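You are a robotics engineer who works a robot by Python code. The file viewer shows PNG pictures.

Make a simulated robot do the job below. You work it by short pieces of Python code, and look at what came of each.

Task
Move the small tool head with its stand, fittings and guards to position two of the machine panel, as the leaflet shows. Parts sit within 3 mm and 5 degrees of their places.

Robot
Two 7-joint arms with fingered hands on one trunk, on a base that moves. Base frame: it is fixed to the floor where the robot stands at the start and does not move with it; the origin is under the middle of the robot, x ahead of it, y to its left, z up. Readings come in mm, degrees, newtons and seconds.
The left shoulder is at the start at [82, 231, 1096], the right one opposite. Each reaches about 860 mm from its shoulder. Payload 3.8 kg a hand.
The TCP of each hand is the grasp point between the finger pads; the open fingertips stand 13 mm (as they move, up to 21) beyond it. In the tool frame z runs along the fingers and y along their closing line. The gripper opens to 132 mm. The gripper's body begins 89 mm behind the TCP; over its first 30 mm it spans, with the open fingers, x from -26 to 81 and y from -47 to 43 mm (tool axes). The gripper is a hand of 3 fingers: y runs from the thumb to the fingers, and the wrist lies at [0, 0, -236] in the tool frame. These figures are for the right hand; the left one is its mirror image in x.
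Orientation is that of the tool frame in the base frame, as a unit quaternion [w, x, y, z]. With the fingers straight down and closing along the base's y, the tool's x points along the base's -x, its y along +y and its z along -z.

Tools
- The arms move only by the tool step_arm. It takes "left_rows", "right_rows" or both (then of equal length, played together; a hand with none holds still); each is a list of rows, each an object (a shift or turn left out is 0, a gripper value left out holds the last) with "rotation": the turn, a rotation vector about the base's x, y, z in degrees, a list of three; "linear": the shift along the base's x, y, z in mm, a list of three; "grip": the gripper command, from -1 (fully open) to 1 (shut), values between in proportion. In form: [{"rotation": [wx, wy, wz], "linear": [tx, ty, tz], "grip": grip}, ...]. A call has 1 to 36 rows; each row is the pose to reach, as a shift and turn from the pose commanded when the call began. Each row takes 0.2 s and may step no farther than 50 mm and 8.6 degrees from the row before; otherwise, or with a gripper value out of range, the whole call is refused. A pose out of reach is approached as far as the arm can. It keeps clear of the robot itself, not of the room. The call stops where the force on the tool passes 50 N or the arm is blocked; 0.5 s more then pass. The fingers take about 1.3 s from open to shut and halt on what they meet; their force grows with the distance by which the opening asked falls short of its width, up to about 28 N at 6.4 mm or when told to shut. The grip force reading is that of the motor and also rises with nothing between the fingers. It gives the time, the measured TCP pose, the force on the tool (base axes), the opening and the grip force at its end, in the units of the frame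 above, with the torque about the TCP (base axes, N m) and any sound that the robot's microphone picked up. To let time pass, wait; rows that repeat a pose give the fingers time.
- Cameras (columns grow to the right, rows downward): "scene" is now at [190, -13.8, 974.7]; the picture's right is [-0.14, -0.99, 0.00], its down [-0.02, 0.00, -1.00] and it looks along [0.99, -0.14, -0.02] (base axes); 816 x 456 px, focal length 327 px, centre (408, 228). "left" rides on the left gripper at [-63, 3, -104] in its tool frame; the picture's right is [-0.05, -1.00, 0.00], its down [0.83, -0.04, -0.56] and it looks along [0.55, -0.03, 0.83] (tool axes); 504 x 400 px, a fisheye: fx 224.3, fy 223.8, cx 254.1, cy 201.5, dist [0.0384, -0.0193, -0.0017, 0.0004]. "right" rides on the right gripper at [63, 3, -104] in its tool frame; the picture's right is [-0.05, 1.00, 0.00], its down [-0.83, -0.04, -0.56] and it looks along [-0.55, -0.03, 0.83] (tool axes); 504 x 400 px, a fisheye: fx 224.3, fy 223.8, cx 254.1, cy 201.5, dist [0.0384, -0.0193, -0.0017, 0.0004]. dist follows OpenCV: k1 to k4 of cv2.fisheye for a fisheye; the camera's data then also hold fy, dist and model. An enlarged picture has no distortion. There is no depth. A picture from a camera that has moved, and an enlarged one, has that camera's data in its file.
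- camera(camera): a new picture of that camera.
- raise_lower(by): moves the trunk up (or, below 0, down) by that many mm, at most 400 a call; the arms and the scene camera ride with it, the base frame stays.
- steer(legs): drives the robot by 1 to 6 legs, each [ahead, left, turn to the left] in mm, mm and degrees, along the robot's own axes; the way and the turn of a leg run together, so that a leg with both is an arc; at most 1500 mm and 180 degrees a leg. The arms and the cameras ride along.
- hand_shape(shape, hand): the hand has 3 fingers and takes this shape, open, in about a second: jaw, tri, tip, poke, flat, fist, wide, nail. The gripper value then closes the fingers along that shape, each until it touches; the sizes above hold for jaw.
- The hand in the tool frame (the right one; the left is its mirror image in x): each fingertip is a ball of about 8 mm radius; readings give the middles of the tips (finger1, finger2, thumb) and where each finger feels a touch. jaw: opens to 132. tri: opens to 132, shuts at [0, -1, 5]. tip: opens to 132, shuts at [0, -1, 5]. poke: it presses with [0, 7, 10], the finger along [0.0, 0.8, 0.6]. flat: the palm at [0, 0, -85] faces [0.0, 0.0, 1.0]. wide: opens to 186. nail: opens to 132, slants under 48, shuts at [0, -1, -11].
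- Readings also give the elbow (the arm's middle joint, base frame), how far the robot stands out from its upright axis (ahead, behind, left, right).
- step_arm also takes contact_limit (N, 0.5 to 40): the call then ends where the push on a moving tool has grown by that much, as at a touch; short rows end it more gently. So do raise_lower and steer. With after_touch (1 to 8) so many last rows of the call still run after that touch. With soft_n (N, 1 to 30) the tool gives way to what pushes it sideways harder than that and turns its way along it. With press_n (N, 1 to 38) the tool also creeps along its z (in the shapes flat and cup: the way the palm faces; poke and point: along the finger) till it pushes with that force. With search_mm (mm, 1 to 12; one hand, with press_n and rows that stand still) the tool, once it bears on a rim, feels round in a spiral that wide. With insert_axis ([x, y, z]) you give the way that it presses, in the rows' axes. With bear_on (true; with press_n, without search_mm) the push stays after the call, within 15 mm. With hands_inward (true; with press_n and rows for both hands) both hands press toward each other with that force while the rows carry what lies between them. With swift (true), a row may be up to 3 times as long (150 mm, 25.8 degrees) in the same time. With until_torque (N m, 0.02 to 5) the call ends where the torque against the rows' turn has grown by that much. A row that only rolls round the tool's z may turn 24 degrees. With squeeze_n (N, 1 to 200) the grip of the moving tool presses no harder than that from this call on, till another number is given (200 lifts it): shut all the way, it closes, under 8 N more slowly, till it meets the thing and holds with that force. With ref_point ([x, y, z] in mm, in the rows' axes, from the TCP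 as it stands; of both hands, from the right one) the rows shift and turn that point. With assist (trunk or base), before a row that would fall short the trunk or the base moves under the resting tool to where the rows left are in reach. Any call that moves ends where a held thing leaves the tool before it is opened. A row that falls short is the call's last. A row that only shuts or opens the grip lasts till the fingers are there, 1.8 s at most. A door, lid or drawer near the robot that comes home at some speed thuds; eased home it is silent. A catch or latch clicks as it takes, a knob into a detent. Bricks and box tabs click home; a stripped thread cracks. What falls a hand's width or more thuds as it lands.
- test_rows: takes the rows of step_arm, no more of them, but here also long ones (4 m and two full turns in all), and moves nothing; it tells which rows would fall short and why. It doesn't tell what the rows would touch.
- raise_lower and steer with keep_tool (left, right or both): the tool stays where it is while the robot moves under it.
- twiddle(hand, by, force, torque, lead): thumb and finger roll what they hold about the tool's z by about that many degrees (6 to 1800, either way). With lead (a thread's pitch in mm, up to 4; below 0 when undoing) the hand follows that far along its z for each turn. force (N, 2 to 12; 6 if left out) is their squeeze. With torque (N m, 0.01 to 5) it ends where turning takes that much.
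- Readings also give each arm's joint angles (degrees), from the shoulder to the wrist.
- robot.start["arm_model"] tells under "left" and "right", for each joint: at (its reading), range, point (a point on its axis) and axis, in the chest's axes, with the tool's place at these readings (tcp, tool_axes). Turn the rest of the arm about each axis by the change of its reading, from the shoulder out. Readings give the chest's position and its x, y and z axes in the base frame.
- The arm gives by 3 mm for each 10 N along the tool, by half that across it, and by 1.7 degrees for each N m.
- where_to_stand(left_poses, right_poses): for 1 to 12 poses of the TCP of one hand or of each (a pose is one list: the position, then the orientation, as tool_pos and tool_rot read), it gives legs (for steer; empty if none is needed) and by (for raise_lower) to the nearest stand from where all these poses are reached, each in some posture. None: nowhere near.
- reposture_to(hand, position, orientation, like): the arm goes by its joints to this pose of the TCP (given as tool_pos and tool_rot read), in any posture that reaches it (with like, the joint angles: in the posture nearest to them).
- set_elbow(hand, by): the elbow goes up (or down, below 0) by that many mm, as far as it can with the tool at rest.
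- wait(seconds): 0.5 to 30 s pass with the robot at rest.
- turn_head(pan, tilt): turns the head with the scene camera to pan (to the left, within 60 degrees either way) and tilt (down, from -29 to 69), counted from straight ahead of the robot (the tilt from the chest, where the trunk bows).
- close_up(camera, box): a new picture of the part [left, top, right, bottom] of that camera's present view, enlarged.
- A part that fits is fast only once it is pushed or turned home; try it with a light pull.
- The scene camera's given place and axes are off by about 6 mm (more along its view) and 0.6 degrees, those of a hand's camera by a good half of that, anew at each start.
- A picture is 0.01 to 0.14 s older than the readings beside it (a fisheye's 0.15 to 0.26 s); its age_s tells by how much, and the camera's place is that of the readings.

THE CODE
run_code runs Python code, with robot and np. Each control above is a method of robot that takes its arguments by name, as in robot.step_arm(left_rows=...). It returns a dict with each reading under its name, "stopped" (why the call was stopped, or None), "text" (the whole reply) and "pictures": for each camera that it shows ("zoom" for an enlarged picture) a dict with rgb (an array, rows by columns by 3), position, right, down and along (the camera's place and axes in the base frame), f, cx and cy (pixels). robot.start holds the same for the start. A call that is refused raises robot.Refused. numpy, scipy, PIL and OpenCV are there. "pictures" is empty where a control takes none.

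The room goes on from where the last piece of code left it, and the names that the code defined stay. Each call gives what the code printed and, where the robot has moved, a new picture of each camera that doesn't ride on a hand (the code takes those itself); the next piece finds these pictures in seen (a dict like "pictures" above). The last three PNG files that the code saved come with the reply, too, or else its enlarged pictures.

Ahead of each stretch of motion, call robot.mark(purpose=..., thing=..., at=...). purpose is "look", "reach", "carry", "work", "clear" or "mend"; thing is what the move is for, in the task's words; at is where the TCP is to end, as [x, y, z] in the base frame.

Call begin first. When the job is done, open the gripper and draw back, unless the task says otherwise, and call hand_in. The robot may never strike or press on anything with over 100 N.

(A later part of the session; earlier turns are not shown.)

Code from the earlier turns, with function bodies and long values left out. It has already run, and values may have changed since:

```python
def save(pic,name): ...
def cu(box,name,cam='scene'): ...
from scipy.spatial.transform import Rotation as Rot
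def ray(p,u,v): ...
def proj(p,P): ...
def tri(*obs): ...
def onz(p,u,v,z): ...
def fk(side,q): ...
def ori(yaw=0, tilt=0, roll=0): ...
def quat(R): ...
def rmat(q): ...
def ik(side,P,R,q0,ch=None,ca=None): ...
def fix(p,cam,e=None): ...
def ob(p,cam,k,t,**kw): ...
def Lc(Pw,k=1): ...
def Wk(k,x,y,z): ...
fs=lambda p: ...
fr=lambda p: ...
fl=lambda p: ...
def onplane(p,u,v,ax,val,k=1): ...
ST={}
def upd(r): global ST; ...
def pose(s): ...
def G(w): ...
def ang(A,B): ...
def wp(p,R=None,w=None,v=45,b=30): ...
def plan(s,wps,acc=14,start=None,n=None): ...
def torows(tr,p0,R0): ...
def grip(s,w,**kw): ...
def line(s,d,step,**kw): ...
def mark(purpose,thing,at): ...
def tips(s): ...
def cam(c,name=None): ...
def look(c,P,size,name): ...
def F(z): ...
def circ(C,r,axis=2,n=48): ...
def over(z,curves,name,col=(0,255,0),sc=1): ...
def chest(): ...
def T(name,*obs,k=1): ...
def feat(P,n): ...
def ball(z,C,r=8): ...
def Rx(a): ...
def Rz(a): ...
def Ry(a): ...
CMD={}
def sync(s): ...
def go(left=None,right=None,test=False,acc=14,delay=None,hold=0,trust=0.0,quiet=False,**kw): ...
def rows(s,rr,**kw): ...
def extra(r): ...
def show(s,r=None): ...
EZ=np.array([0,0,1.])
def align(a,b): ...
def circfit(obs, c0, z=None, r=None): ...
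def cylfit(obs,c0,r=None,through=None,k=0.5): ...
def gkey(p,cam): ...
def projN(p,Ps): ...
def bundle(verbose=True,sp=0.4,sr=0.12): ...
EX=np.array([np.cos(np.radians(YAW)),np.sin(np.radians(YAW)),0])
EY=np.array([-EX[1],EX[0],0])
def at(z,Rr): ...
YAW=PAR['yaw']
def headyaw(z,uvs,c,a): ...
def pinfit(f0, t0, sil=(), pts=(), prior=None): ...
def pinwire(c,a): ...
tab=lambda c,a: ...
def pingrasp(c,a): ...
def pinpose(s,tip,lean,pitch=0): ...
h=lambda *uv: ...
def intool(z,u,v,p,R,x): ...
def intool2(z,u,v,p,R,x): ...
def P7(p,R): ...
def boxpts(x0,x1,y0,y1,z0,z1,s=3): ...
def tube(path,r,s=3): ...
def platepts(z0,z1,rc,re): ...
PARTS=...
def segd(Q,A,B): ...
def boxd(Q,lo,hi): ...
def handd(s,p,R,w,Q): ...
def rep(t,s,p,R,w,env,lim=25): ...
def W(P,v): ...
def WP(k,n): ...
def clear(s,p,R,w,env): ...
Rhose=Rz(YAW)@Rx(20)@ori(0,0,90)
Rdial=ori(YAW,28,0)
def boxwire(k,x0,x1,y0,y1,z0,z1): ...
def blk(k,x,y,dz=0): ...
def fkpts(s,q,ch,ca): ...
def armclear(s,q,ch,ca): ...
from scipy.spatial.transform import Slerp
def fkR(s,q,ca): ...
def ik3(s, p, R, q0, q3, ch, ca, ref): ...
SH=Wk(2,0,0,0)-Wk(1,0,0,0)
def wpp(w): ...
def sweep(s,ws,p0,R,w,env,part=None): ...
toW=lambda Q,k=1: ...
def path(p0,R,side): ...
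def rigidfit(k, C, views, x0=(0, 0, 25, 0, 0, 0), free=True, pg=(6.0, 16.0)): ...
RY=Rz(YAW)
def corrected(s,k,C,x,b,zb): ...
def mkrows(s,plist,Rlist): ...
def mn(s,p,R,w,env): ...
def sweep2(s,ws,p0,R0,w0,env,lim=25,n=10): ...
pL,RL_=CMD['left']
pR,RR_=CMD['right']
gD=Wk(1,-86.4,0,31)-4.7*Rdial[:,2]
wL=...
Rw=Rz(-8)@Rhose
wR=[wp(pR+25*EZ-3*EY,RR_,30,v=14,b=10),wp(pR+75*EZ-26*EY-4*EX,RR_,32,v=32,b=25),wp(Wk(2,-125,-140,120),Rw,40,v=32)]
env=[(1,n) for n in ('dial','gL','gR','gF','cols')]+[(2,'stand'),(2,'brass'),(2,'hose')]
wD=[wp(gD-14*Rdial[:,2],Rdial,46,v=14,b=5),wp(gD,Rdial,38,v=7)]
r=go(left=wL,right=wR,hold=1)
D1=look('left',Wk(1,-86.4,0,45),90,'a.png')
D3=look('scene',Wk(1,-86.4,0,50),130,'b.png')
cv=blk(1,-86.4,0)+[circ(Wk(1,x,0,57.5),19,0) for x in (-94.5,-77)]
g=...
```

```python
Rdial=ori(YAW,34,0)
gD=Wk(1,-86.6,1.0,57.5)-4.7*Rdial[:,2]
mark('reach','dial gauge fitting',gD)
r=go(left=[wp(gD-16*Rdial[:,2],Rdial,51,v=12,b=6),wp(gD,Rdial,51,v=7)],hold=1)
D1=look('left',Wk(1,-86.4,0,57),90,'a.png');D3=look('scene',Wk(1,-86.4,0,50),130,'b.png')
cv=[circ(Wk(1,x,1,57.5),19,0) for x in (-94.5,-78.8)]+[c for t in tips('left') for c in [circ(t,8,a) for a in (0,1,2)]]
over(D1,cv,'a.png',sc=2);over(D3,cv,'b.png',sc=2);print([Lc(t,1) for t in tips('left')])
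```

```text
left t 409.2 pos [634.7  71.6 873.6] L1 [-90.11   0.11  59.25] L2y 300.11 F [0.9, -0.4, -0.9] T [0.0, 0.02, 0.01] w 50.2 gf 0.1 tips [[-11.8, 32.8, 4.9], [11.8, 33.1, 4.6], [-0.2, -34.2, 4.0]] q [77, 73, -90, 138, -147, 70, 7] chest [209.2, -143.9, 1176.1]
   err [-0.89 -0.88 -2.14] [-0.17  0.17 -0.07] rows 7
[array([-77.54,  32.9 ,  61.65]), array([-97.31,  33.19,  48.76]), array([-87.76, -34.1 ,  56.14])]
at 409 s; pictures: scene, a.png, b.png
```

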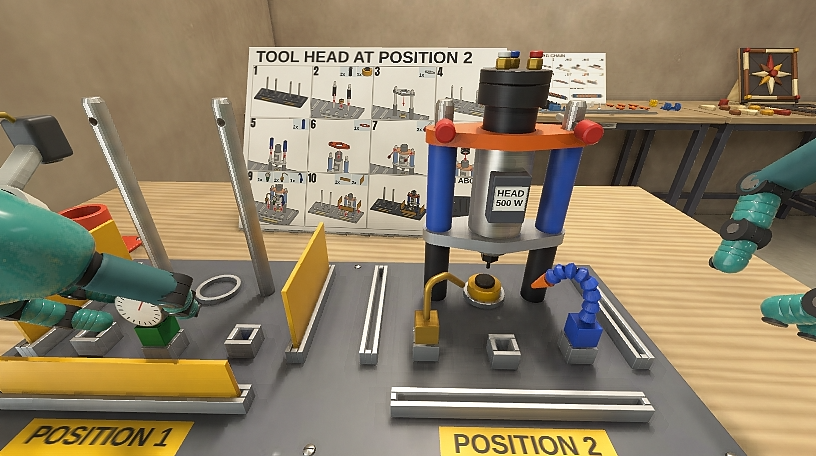

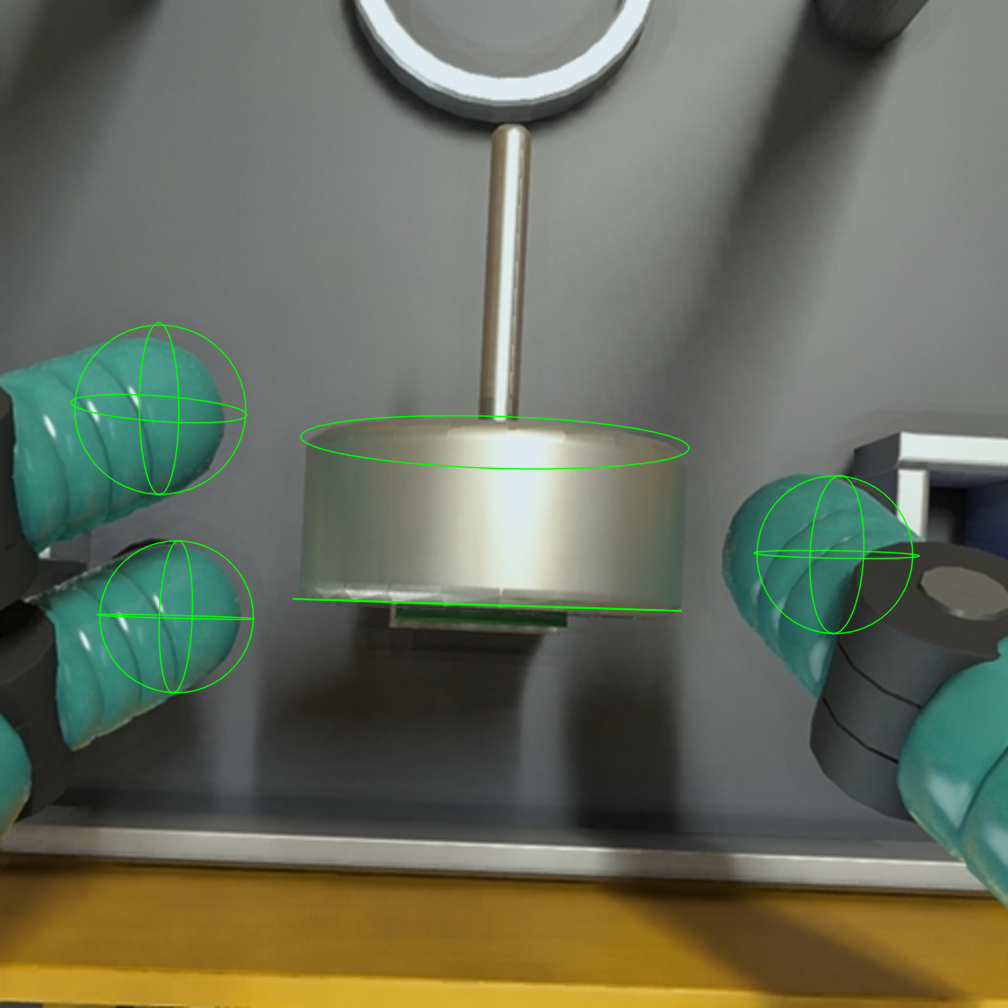

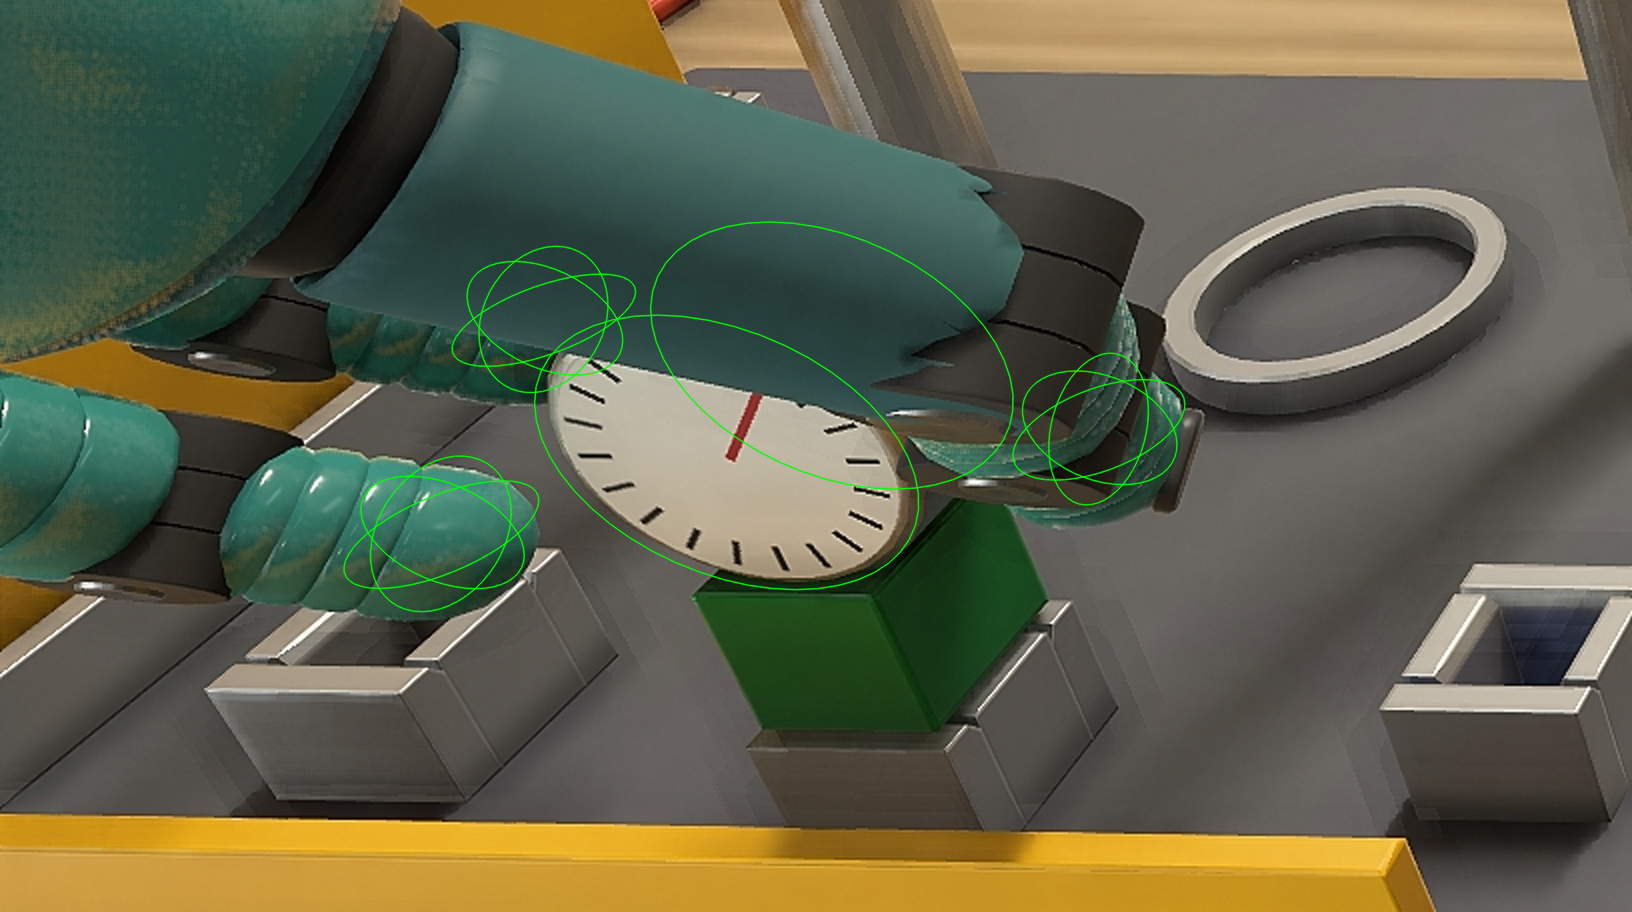

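```python
d=1.4*EX+2.0*EZ-0.4*EY
r=rows('left',[{'linear':d.tolist(),'grip':1}]*6,squeeze_n=20)
print([Lc(t,1) for t in tips('left')])
D1=look('left',Wk(1,-80,0,57),90,'a.png');D3=look('scene',Wk(1,-86.4,0,50),130,'b.png')
```

```text
> left_touch: [[-7.7, 18.3, 2.5], [10.2, 18.8, 4.3], [0.3, -17.1, 2.7]]
left t 411.5 pos [636.   72.  877.5] L1 [-88.81   0.53  63.15] L2y 300.53 F [-0.3, 0.6, -0.3] T [0.01, 0.03, -0.05] w 31.0 gf 20.5 tips [[-12.0, 23.5, 4.6], [12.0, 23.5, 5.1], [0.5, -22.8, 4.6]] q [77, 73, -89, 138, -146, 70, 6] chest [209.4, -143.8, 1176.1]
[array([-76.21,  24.  ,  65.96]), array([-95.87,  24.02,  52.18]), array([-86.74, -22.29,  59.11])]
at 411 s; pictures: scene, a.png, b.png
```

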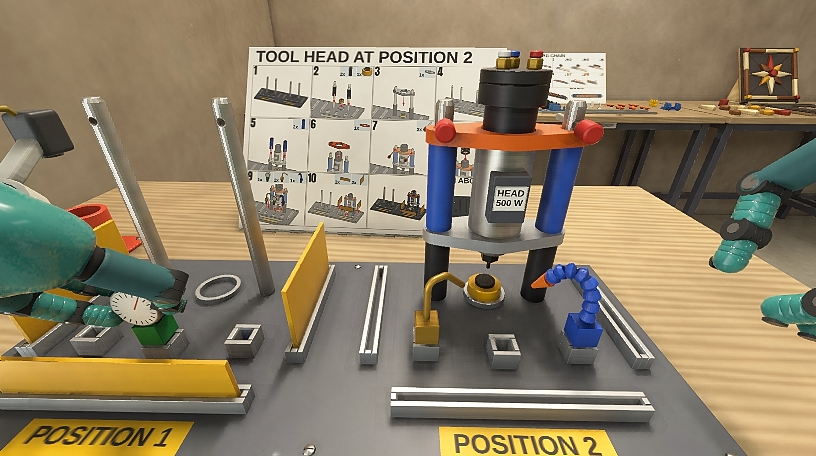

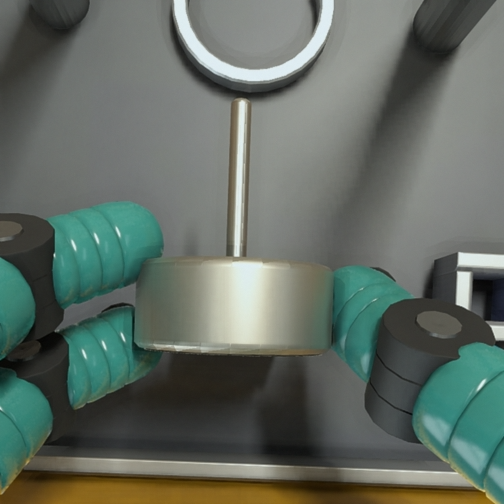

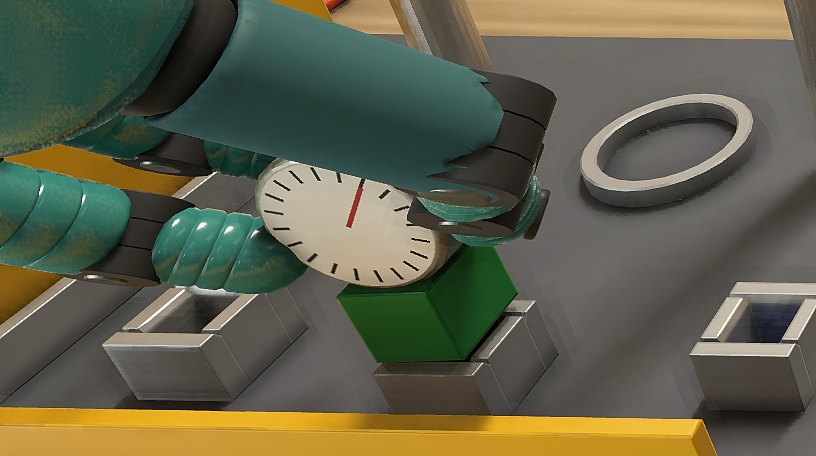

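```python
p0,R0=CMD['left']
wL=[wp(p0+19*EZ,R0,None,v=8,b=6),wp(p0+46*EZ-22*EX-25*EY,R0,None,v=25,b=20),wp(p0+SH+48*EZ-24*EX+25*EY,R0,None,v=45,b=20),wp(p0+SH+34*EZ-4*EX,R0,None,v=16,b=6),wp(p0+SH+25*EZ,R0,None,v=7)]
pegD=boxpts(-92.4,-80.4,-6,6,1,18)
sweep('left',wL,p0,R0,32,[(1,'gR'),(1,'gF'),(1,'cols'),(2,'stand'),(2,'brass'),(2,'hose')],toW(np.vstack([PARTS['dial'],pegD])))
go(left=wL,test=True)
q=np.array(ST['left_joint angles']);refL=(q,*chest(),*pose('left'))
for q3 in (-75,-90,-105):
    qq,e=ik3('left',p0+SH,R0,q,q3,*chest(),refL);print(q3,np.round(qq),round(e,1),armclear('left',qq,*chest()))
```

```text
left {'gR1': (25.5, 'thtip', [-110.0, 207.0, 110.0]), 'gF1': (21.7, 'f-k1', [-88.0, 301.0, 63.0]), 'stand2': (26.0, 'f+tip', [-88.0, 1.0, 88.0]), 'brass2': (19.9, 'f+tip', [-88.0, 1.0, 88.0]), 'hose2': (11.3, 'thtip', [-88.0, 1.0, 88.0]), 'part-gR1': (np.float64(10.2), [-111.0, 185.0, 110.0]), 'part-gF1': (np.float64(18.0), [-110.0, 207.0, 110.0]), 'part-stand2': (np.float64(8.6), [-90.0, 1.0, 94.0]), 'part-brass2': (np.float64(17.1), [-111.0, 71.0, 111.0]), 'part-hose2': (np.float64(20.3), [-88.0, 1.0, 88.0])}
16 rows: every row is in reach
left fingertips at the last pose, as now bent (base frame): [[644.0, -206.0, 905.0], [624.0, -204.0, 891.0], [633.0, -252.0, 899.0]]
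-75 [  78.   14.  -75.  106. -145.  101.    9.] 0.0 (array([ 550.,   68., 1063.]), {'stand': (182, [-39.0, 59.0, 195.0]), 'cols': (178, [-8.0, 246.0, 207.0])})
-90 [  95.   16.  -90.  106. -132.   88.   24.] 0.0 (array([ 571.,   53., 1154.]), {'stand': (186, [-39.0, 56.0, 196.0]), 'cols': (197, [-8.0, 246.0, 207.0])})
-105 [ 112.   14. -105.  106. -121.   72.   36.] 0.0 (array([ 563.,   14., 1240.]), {'stand': (191, [-28.0, 3.0, 243.0]), 'cols': (252, [-8.0, 243.0, 207.0])})
at 411 s; pictures: scene
```

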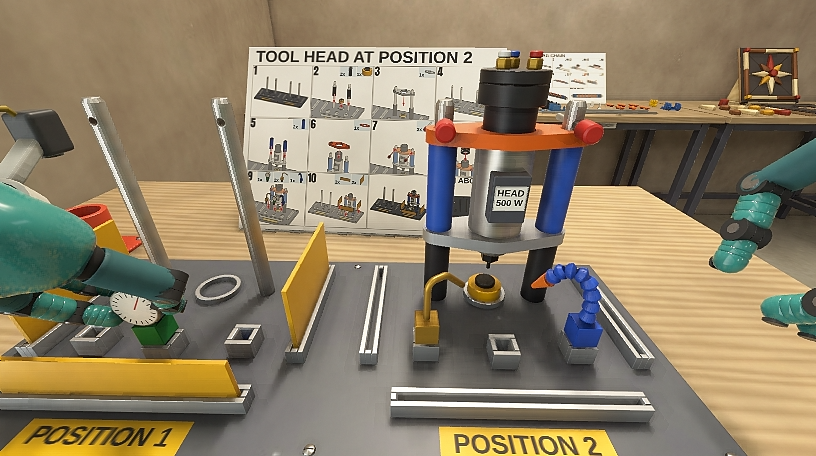

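```python
wL=[wp(p0+19*EZ,R0,None,v=8,b=6),wp(p0+46*EZ-26*EX-25*EY,R0,None,v=25,b=20),wp(p0+SH+48*EZ-27*EX+25*EY,R0,None,v=45,b=20),wp(p0+SH+32*EZ-6*EX,R0,None,v=16,b=6),wp(p0+SH+24*EZ,R0,None,v=6)]
go(left=wL,test=True)
mark('carry','dial gauge fitting',p0+SH)
r=go(left=wL,hold=1)
D1=look('left',Wk(2,-80,0,70),100,'c.png');D2=look('right',Wk(2,-86.4,0,38),75,'a.png');D3=look('scene',Wk(2,-86.4,0,38),70,'b.png')
```

```text
16 rows: every row is in reach
left fingertips at the last pose, as now bent (base frame): [[644.0, -206.0, 904.0], [624.0, -204.0, 890.0], [633.0, -252.0, 898.0]]
  > left_touch: [[-9.5, 15.6, -1.2], [10.0, 20.5, 3.7], [1.0, -13.9, 1.8]]
left t 415.5 pos [ 631.2 -228.5  902.2] L1 [ -88.68 -300.01   87.85] L2y -0.01 F [0.2, 1.0, -1.2] T [-0.03, -0.03, 0.01] w 26.7 gf 20.6 tips [[-12.4, 15.3, 2.9], [12.1, 26.0, 4.5], [0.0, -19.4, 2.6]] q [90, 17, -81, 108, -134, 96, 18] chest [209.5, -144.0, 1175.9]
   err [-0.86 -0.6   0.46] [ 0.08 -0.19 -0.11] rows 17
at 416 s; pictures: scene, c.png, a.png, b.png
```

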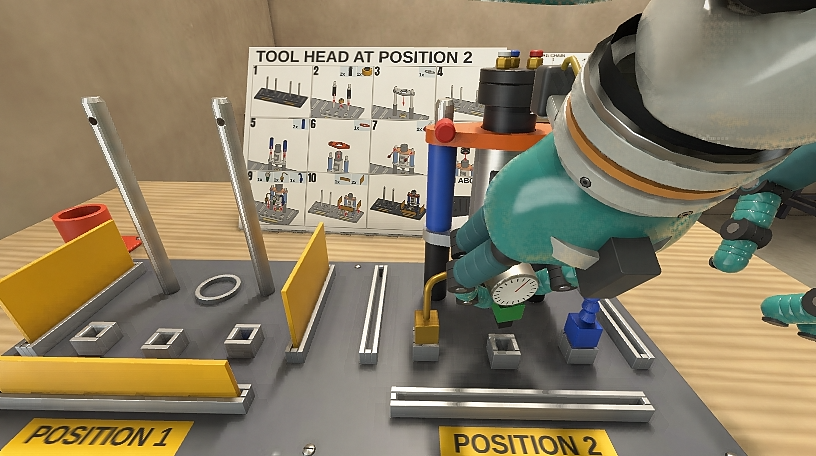

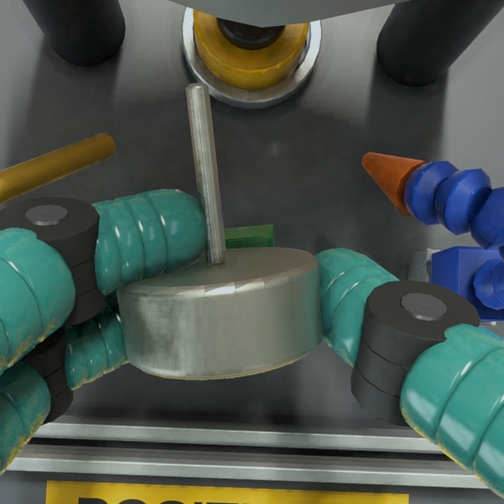

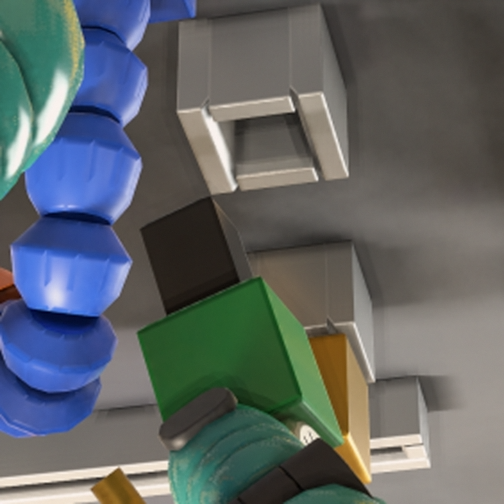

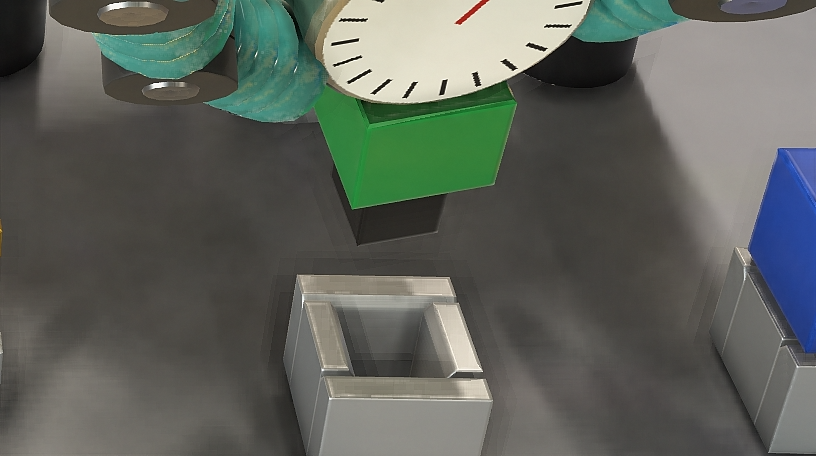

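```python
a=11.4;zb=19.7
vD=[(D2,[((a,-a,18),(178,110)),((-a,-a,18),(325,93)),((a,a,18),(212,193)),((-a,a,18),(349,177))],
        [((10,-10,zb),(138,331)),((-10,-10,zb),(261,278)),((-10,-10,40),(302,402)),((-10,10,40),(342,450)),(('p',1,-1),(140,229)),(('p',-1,-1),(211,197))]),
    (D3,[((-a,a,18),(328,398)),((-a,-a,18),(492,400)),((a,a,18),(297,275)),((a,-a,18),(451,277))],
        [((-10,10,40),(366,124)),((-10,-10,40),(515,99)),((-10,10,zb),(352,208)),((-10,-10,zb),(494,184)),(('p',-1,1),(357,244)),(('p',-1,-1),(437,232))])]
xD,bD=rigidfit(2,(-86.4,0),vD)
tD,RD_=corrected('left',2,(-86.4,0),xD,bD,21)
print(Lc(tD,2),np.round(RY.T@RD_,2))
for dz in (0,-10,-20):
    rep(f'dz{dz}','left',tD+dz*EZ,RD_,30,[(2,n) for n in ('brass','hose','stand')],60)
def fitpts(x,k,C,M): return np.array([Wk(k,*(Rot.from_rotvec(np.radians(x[3:6])).as_matrix()@(np.array(m,float)-[0,0,18])+[C[0],C[1],18]+x[:3])) for m in M])
t=np.linspace(0,2*np.pi,40)
cv=[fitpts(xD,2,(-86.4,0),[(7.6,0,59),(39,0,59)])]+[fitpts(xD,2,(-86.4,0),np.c_[0*t+xx,18.5*np.cos(t),58+18.5*np.sin(t)]) for xx in (-8,7.6)]
over(D1,cv,'a.png',sc=2);cam('left','b.png')
```

```text
shift [ 6.5 -4.2] sd [1.  0.9]
 shift [0.4 2.6] sd [1.2 0.3]
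shift [ 7.62  1.71 30.3 ] rot [ -6.27 -14.87   7.11] peg [ 5.92 16.83] peg bottom [12.04  0.17 32.13] rms 0.16
[-86.3   -5.52  78.27] [[-0.93  0.14  0.33]
 [ 0.16  0.99  0.04]
 [-0.32  0.09 -0.94]]
dz0 {'brass2': (19.1, 'f+tip'), 'hose2': (8.8, 'thk1'), 'stand2': (1.5, 'cam')}
dz-10 {'brass2': (14.2, 'f+tip'), 'hose2': (8.9, 'thk1'), 'stand2': (2.9, 'cam')}
dz-20 {'brass2': (9.2, 'f+k1'), 'hose2': (11.2, 'thk1'), 'stand2': (0.0, 'cam')}
at 416 s; pictures: a.png, b.png
```

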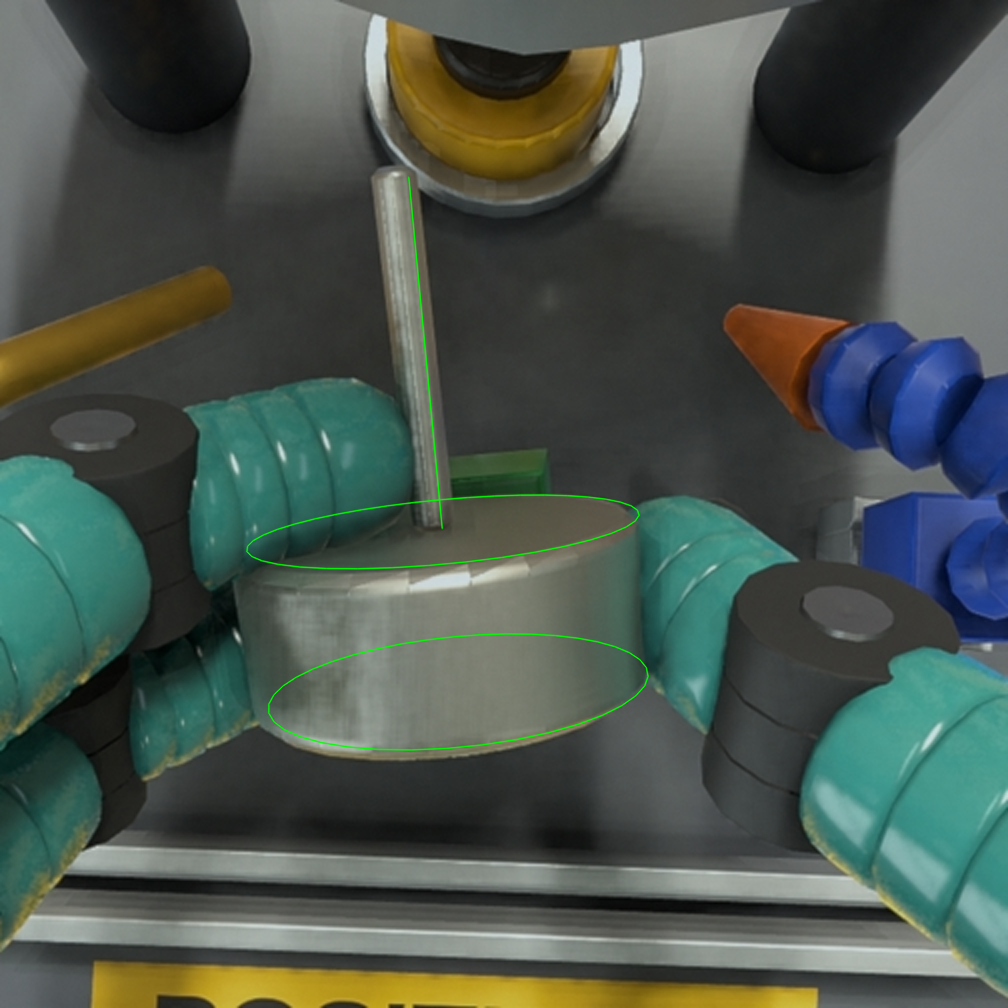

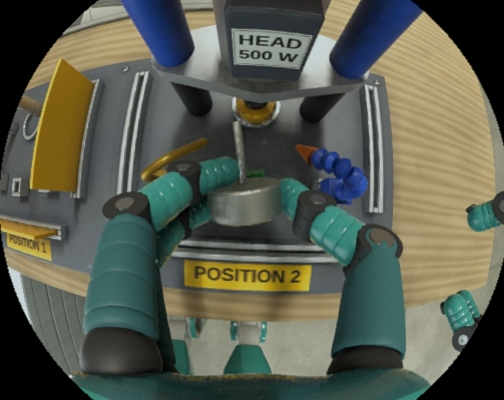

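```python
tD,RD_=corrected('left',2,(-86.4,0),xD,bD,22.5)
go(left=[wp(tD,RD_,None,v=4)],test=True)
qq,e=ik3('left',tD-21*EZ,RD_,np.array(ST['left_joint angles']),-85,*chest(),refL);print(np.round(qq),armclear('left',qq,*chest()))
p,R=CMD['left'];n=6
sl=Slerp([0,1],Rot.from_matrix([R,RD_]));fs=[(1-np.cos(np.pi*i/n))/2 for i in range(1,n+1)]+[1]
mark('carry','dial gauge fitting',tD-21*EZ)
r=rows('left',mkrows('left',[p+(tD-p)*f for f in fs],[sl(f).as_matrix() for f in fs]))
print(pose('left')[0]-tD)
D1=look('left',Wk(2,-80,0,70),100,'c.png');D2=look('right',Wk(2,-86.4,0,33),65,'a.png');D3=look('scene',Wk(2,-86.4,0,33),65,'b.png')
```

```text
26 rows: every row is in reach
left fingertips at the last pose, as now bent (base frame): [[647.0, -222.0, 896.0], [627.0, -208.0, 887.0], [630.0, -253.0, 889.0]]
[  96.   16.  -85.   96. -115.   84.    2.] (array([ 571.,   49., 1157.]), {'stand': (143, [-28.0, -0.0, 243.0]), 'cols': (194, [-8.0, 243.0, 207.0])})
  > left_touch: [[-8.9, 16.6, -1.3], [11.1, 20.4, 4.9], [1.0, -14.0, 2.1]]
left t 417.0 pos [ 631.  -233.9  894.1] L1 [ -88.79 -305.41   79.75] L2y -5.41 F [0.3, 0.2, -0.5] T [0.01, 0.01, -0.01] w 26.1 gf 19.4 tips [[-12.1, 14.4, 3.6], [12.1, 26.0, 4.5], [0.0, -19.4, 2.6]] q [91, 16, -77, 97, -118, 92, -1] chest [209.5, -143.9, 1175.9]
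[-2.49  0.15 -0.02]
at 417 s; pictures: scene, c.png, a.png, b.png
```

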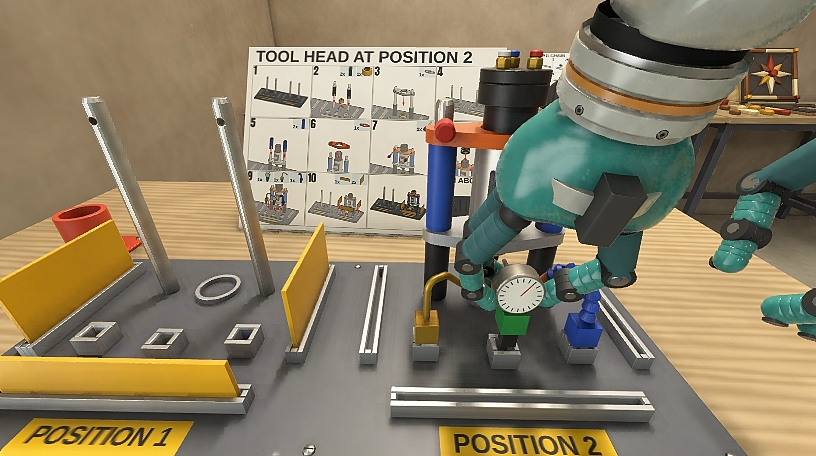

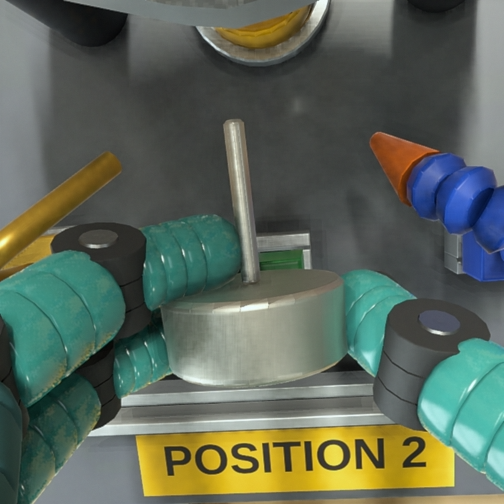

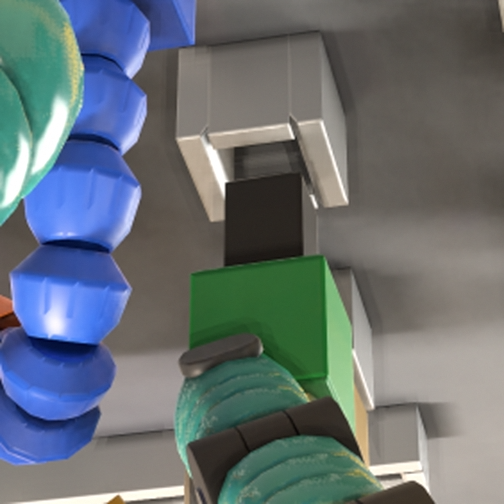

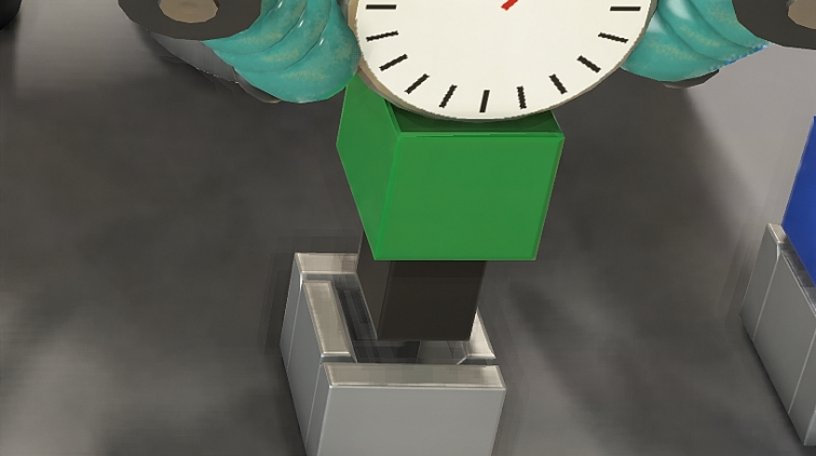

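```python
vD=[(D2,[((a,-a,18),(176,137)),((-a,-a,18),(324,120)),((a,a,18),(210,220)),((-a,a,18),(347,204))],
        [((10,-10,zb),(191,273)),((-10,-10,zb),(325,256)),((-10,-10,40),(328,376)),(('p',1,-1),(226,183)),(('p',-1,-1),(301,173))]),
    (D3,[((-a,a,18),(329,387)),((-a,-a,18),(505,389)),((a,a,18),(295,254))],
        [((-10,10,40),(399,135)),((-10,-10,40),(564,137)),((-10,10,zb),(375,260)),((-10,-10,zb),(536,260)),((10,10,zb),(337,146)),(('p',-1,1),(379,340)),(('p',-1,-1),(471,340))])]
xD,bD=rigidfit(2,(-86.4,0),vD,free=False,pg=(5.95,16.9))
tD,RD_=corrected('left',2,(-86.4,0),xD,bD,20)
print(Lc(tD,2)-Lc(CMD['left'][0],2),np.degrees(Rot.from_matrix(RD_@CMD['left'][1].T).as_rotvec()))
print(Lc(pose('left')[0],2)-Lc(CMD['left'][0],2),np.degrees(Rot.from_matrix(pose('left')[1]@CMD['left'][1].T).as_rotvec()))
look('right',pose('left')[0]+pose('left')[1]@[-75,0,-115],150,'a.png');
```

```text
shift [ 5.4 -3.9] sd [1.4 0.9]
 shift [0.1 4.2] sd [0.6 0.4]
shift [-2.08 -0.63 22.3 ] rot [-0.28 -0.57  2.64] peg [ 5.95 16.9 ] peg bottom [-1.91 -0.7  23.4 ] rms 0.34
[-0.25  0.55 -3.44] [ 0.17  0.59 -2.5 ]
[-2.5   0.11 -0.02] [-0.11  0.03  0.14]
at 417 s; pictures: a.png
```

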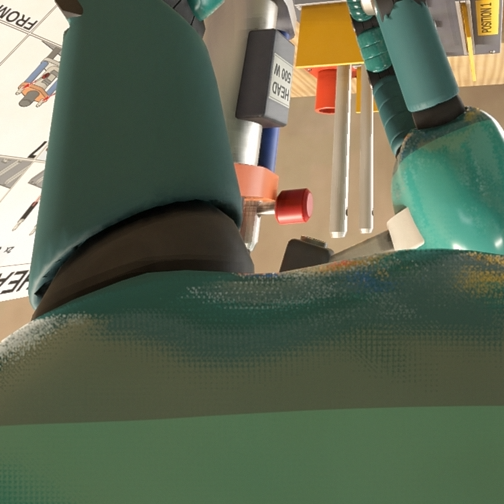

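```python
t0=tD+0.9*EX
pl=[(CMD['left'][0]+t0)/2,t0]+[t0-z*EZ for z in (2,4.5,7.5,10.5,13.5,16,18,19.5,21,22.5)]
Rm=Slerp([0,1],Rot.from_matrix([CMD['left'][1],RD_]))(0.6).as_matrix()
r=rows('left',mkrows('left',pl,[Rm]+[RD_]*11),contact_limit=4)
print(r['stopped'],Lc(pose('left')[0],2)-Lc(tD,2))
D1=look('left',Wk(2,-80,0,55),100,'c.png');D2=look('right',Wk(2,-86.4,0,33),75,'a.png');D3=look('scene',Wk(2,-86.4,0,40),80,'b.png')
cv=blk(2,-86.4,0)+[circ(Wk(2,x,0,58),18.5,0) for x in (-94.5,)]
over(D2,cv,'a.png',sc=2);over(D3,cv,'b.png',sc=2)
```

```text
> left_touch: [[-11.0, 10.9, -0.3], [9.8, 18.4, 2.6], [0.4, -15.4, 3.1]]
  > stopped in row 12 (left hand): the force on the tool changed by as much as was asked; the commanded pose now lies on the row's line, as far along as the tool got
  STOPPED
left t 420.1 pos [ 632.1 -234.8  872.7] L1 [ -87.68 -306.29   58.35] L2y -6.29 F [-0.2, -0.1, -1.4] T [0.01, -0.02, -0.01] w 25.3 gf 20.7 tips [[-12.1, 14.4, 3.6], [12.0, 23.8, 3.3], [0.4, -19.4, 4.1]] q [90, 16, -79, 96, -120, 89, -3] chest [209.5, -143.9, 1175.9]
stopped in row 12 (left hand): the force on the tool changed by as much as was asked; the commanded pose now lies on the row's line, as far along as the tool got [ -1.13  -1.33 -17.98]
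at 420 s; pictures: scene, c.png, a.png, b.png
```

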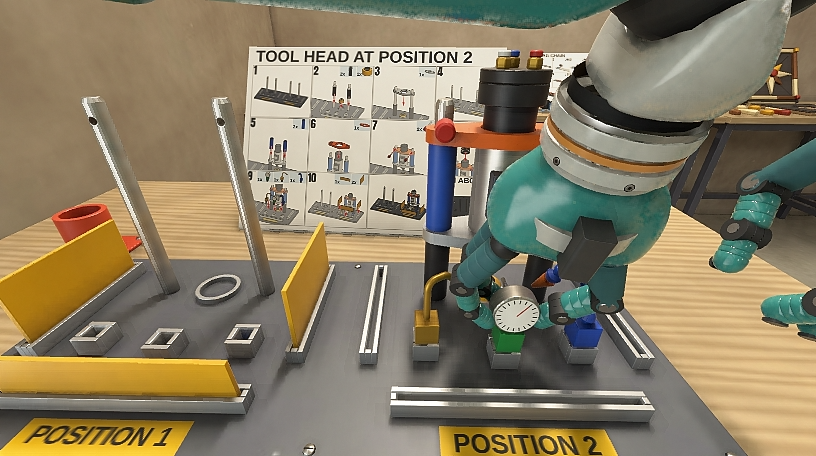

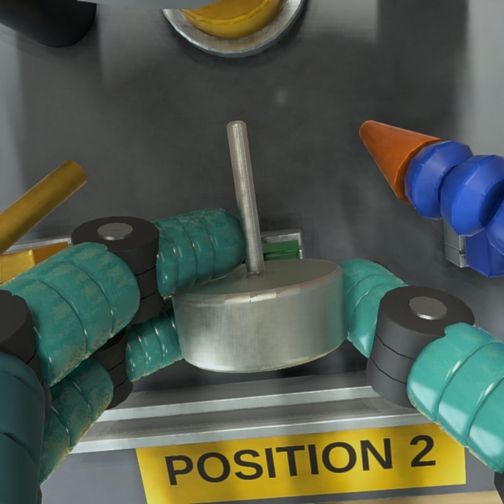

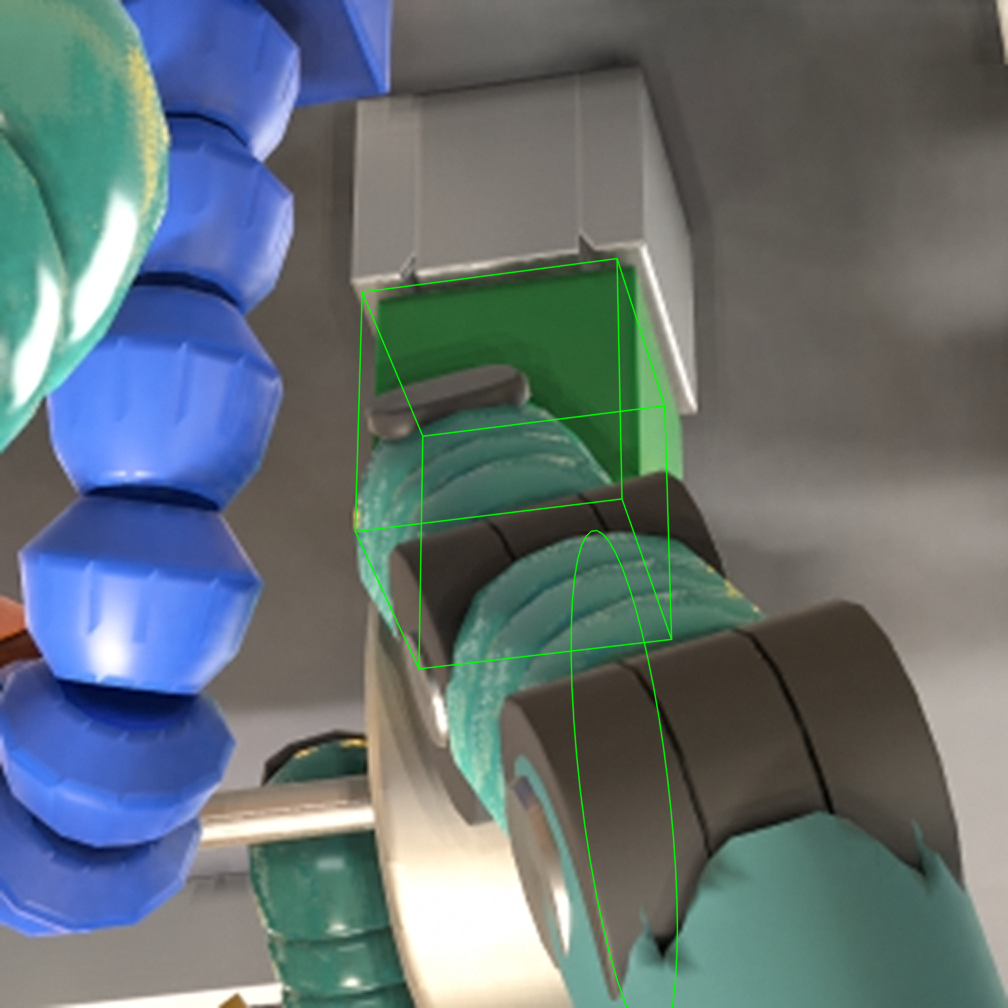

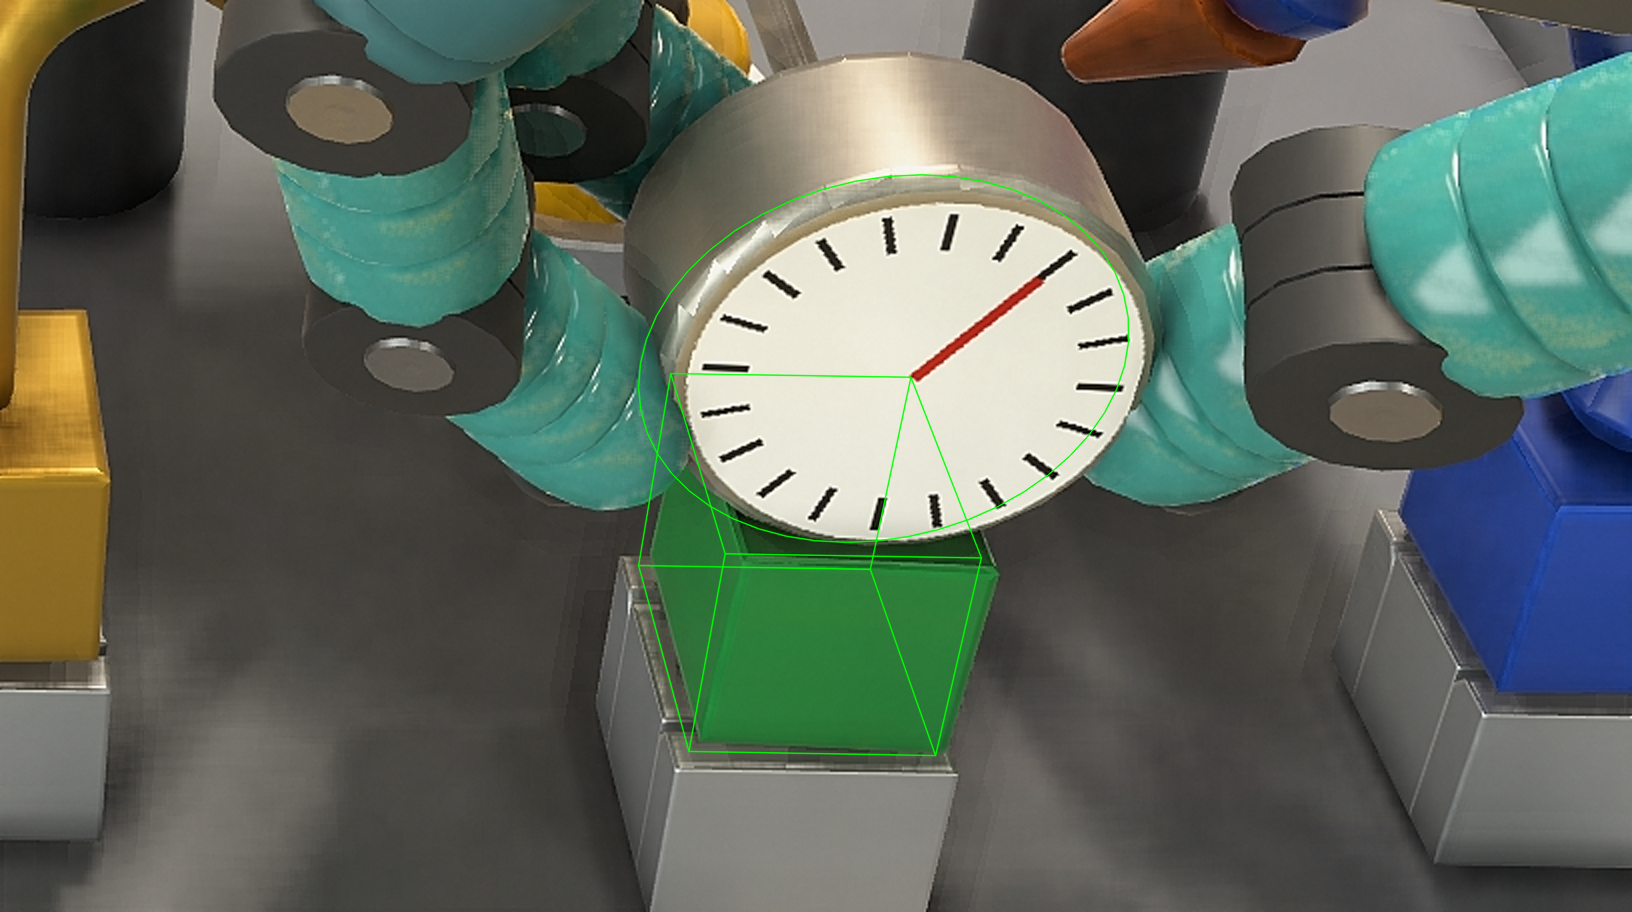

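```python
sync('left');p0,R0=CMD['left']
envD=[(2,n) for n in ('dial','brass','hose')]
for w in (42,46,50):
    for dy in (0,2,4):
        o=[]
        for dv in (0*EZ,10*EZ-1*EX,20*EZ-4*EX,32*EZ-10*EX,45*EZ-20*EX):
            c=clear('left',p0+dy*EY+dv,R0,w,envD);o.append([v[0] for v in c.values()])
        print(w,dy,o)
# next: side guards
RgL=ori(YAW,20,0);RgR=ori(YAW,10,0)
gGL=Wk(1,-50,118,64)-4.7*RgL[:,2];gGR=Wk(1,-41,-118,64)-4.7*RgR[:,2]
qR=np.array(ST['right_joint angles']);refR=(qR,*chest(),*pose('right'))
for q3 in (-45,-60,-75,-90):
    for nm,P in (('1',gGR),('2',gGR+SH)):
        qq,e=ik3('right',P,RgR,np.array([100,20,-70,90,70,-80,10.]),q3,*chest(),refR);print(q3,nm,np.round(qq),round(e,1),armclear('right',qq,*chest()))
```

```text
42 0 [[-2.1, 7.4, 9.9], [-1.9, 11.5, 10.2], [1.9, 17.2, 13.1], [11.0, 25.8, 19.9], [24.2, 36.2, 28.8]]
42 2 [[-0.2, 5.9, 11.1], [-0.0, 9.9, 11.1], [3.5, 15.7, 14.0], [12.2, 24.2, 20.9], [25.2, 34.7, 29.7]]
42 4 [[1.8, 4.3, 12.3], [1.9, 8.5, 12.1], [5.3, 14.2, 14.9], [13.6, 22.7, 21.9], [26.2, 33.1, 30.7]]
46 0 [[-0.2, 6.5, 9.2], [-0.0, 9.8, 9.6], [3.6, 15.7, 12.7], [12.2, 24.2, 19.2], [25.2, 34.7, 28.2]]
46 2 [[1.7, 4.9, 10.3], [1.9, 8.3, 10.7], [5.3, 14.2, 13.5], [13.6, 22.7, 20.2], [26.3, 33.1, 29.1]]
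46 4 [[3.5, 3.4, 11.5], [3.8, 6.9, 11.6], [7.1, 12.6, 14.4], [15.0, 21.1, 21.2], [27.3, 31.6, 30.1]]
50 0 [[1.7, 5.1, 8.5], [1.9, 8.2, 9.2], [5.3, 14.2, 12.4], [13.5, 22.7, 18.4], [26.4, 33.1, 27.7]]
50 2 [[3.7, 4.0, 9.6], [3.8, 6.8, 10.0], [7.1, 12.6, 13.2], [15.0, 21.1, 19.5], [27.4, 31.6, 28.5]]
50 4 [[5.0, 2.4, 10.7], [5.8, 5.2, 11.1], [8.9, 11.1, 14.0], [16.4, 19.6, 20.6], [28.4, 30.1, 29.4]]
-45 1 [  71.    3.  -45.   79.   39. -108.  -21.] 0.0 (array([ 525., -309., 1027.]), {'stand': (115, [-39.0, 56.0, 196.0]), 'cols': (136, [-6.0, 240.0, 207.0])})
-45 2 [ 57.  55. -45. 113.  64. -96. -28.] 0.0 (array([ 471., -594., 1072.]), {'stand': (131, [-38.0, -60.0, 195.0]), 'cols': (377, [-1.0, 237.0, 207.0])})
-60 1 [ 81.  11. -60.  79.  57. -97. -12.] 0.0 (array([ 554., -331., 1079.]), {'stand': (109, [-27.0, 6.0, 243.0]), 'cols': (136, [-6.0, 240.0, 207.0])})
-60 2 [ 68.  62. -60. 113.  70. -85. -24.] 0.0 (array([ 481., -604., 1126.]), {'stand': (131, [-38.0, -60.0, 195.0]), 'cols': (377, [-1.0, 237.0, 207.0])})
-75 1 [ 92.  15. -75.  79.  72. -85.  -6.] 0.0 (array([ 570., -337., 1138.]), {'stand': (117, [-27.0, 9.0, 243.0]), 'cols': (136, [-6.0, 240.0, 207.0])})
-75 2 [ 79.  65. -75. 114.  75. -76. -21.] 0.0 (array([ 489., -602., 1173.]), {'stand': (131, [-38.0, -60.0, 195.0]), 'cols': (377, [-1.0, 237.0, 207.0])})
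-90 1 [103.  17. -90.  80.  85. -73.  -3.] 0.0 (array([ 573., -327., 1197.]), {'stand': (135, [-24.0, 14.0, 243.0]), 'cols': (136, [-6.0, 240.0, 207.0])})
-90 2 [ 91.  66. -90. 114.  79. -67. -19.] 0.0 (array([ 496., -593., 1216.]), {'stand': (131, [-38.0, -60.0, 195.0]), 'cols': (377, [-1.0, 237.0, 207.0])})
at 420 s; pictures: none, as the robot has not moved
```

```python
p0,R0=CMD['left'];pR,RR_=CMD['right']
p1=p0+1.5*EY
hL=gGL-34*RgL[:,2];hR=gGR-34*RgR[:,2]
wL=[wp(p1+20*EZ-3*EX,R0,45,v=12,b=8),wp(p1+52*EZ-22*EX+6*EY,R0,45,v=28,b=20),wp(Wk(1,-105,10,125),RgL,30,v=48,b=50),wp(hL+12*EZ,RgL,20,v=40,b=10),wp(hL,RgL,20,v=12)]
wR=[wp(Wk(2,-108,10,135),Rz(-45)@Rx(10)@ori(YAW,5,90),30,v=45,b=40),wp(Wk(2,-98,160,128),RgR,20,v=45,b=35),wp(hR+8*EZ,RgR,18,v=25,b=8),wp(hR,RgR,18,v=10)]
env=[(1,n) for n in ('gL','gR','gF','cols')]+[(2,n) for n in ('stand','brass','hose','dial')]
sweep2('left',wL,p1,R0,45,env);sweep2('right',wR,pR,RR_,38,env)
go(left=wL,right=wR,test=True,delay={'right':5})
```

```text
left {'gL1': (15.0, 'f-tip', [-63.0, 418.0, 100.0]), 'stand2': (0.0, 'cam', [-88.0, -5.0, 58.0]), 'brass2': (5.5, 'f+k1', [-88.0, -5.0, 58.0]), 'hose2': (10.2, 'thk1', [-88.0, -5.0, 58.0]), 'dial2': (0.4, 'f-tip', [-88.0, -5.0, 63.0])}
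right {'gR1': (17.0, 'f+tip', [-48.0, 182.0, 102.0]), 'cols1': (23.8, 'f-k2', [-48.0, 182.0, 110.0])}
22 rows: every row is in reach
left fingertips at the last pose, as now bent (base frame): [[677.0, 204.0, 913.0], [655.0, 214.0, 905.0], [666.0, 170.0, 909.0]]
right fingertips at the last pose, as now bent (base frame): [[665.0, -20.0, 907.0], [689.0, -20.0, 913.0], [676.0, -77.0, 911.0]]
at 420 s; pictures: scene
```

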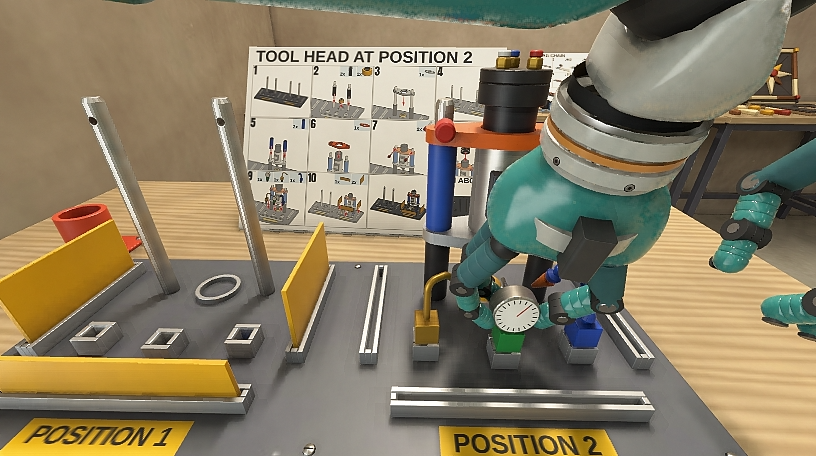

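```python
mark('clear','dial gauge fitting',wL[1]['p'])
r=rows('left',[{'linear':(1.5*EY).tolist(),'grip':G(46)}]*3)
D1=look('left',Wk(2,-80,0,60),120,'c.png');D3=look('scene',Wk(2,-86.4,0,45),110,'b.png')
over(D3,cv,'b.png',sc=2)
```

```text
left t 421.7 pos [ 633.2 -232.7  870.8] L1 [ -86.61 -304.18   56.45] L2y -4.18 F [0.2, -0.2, 0.7] T [-0.02, 0.0, -0.04] w 45.4 gf 0.0 tips [[-11.8, 30.3, 4.9], [12.6, 31.1, 4.5], [0.2, -31.8, 4.3]] q [89, 16, -79, 96, -120, 89, -3] chest [209.4, -143.9, 1175.9]
at 422 s; pictures: scene, c.png, b.png
```

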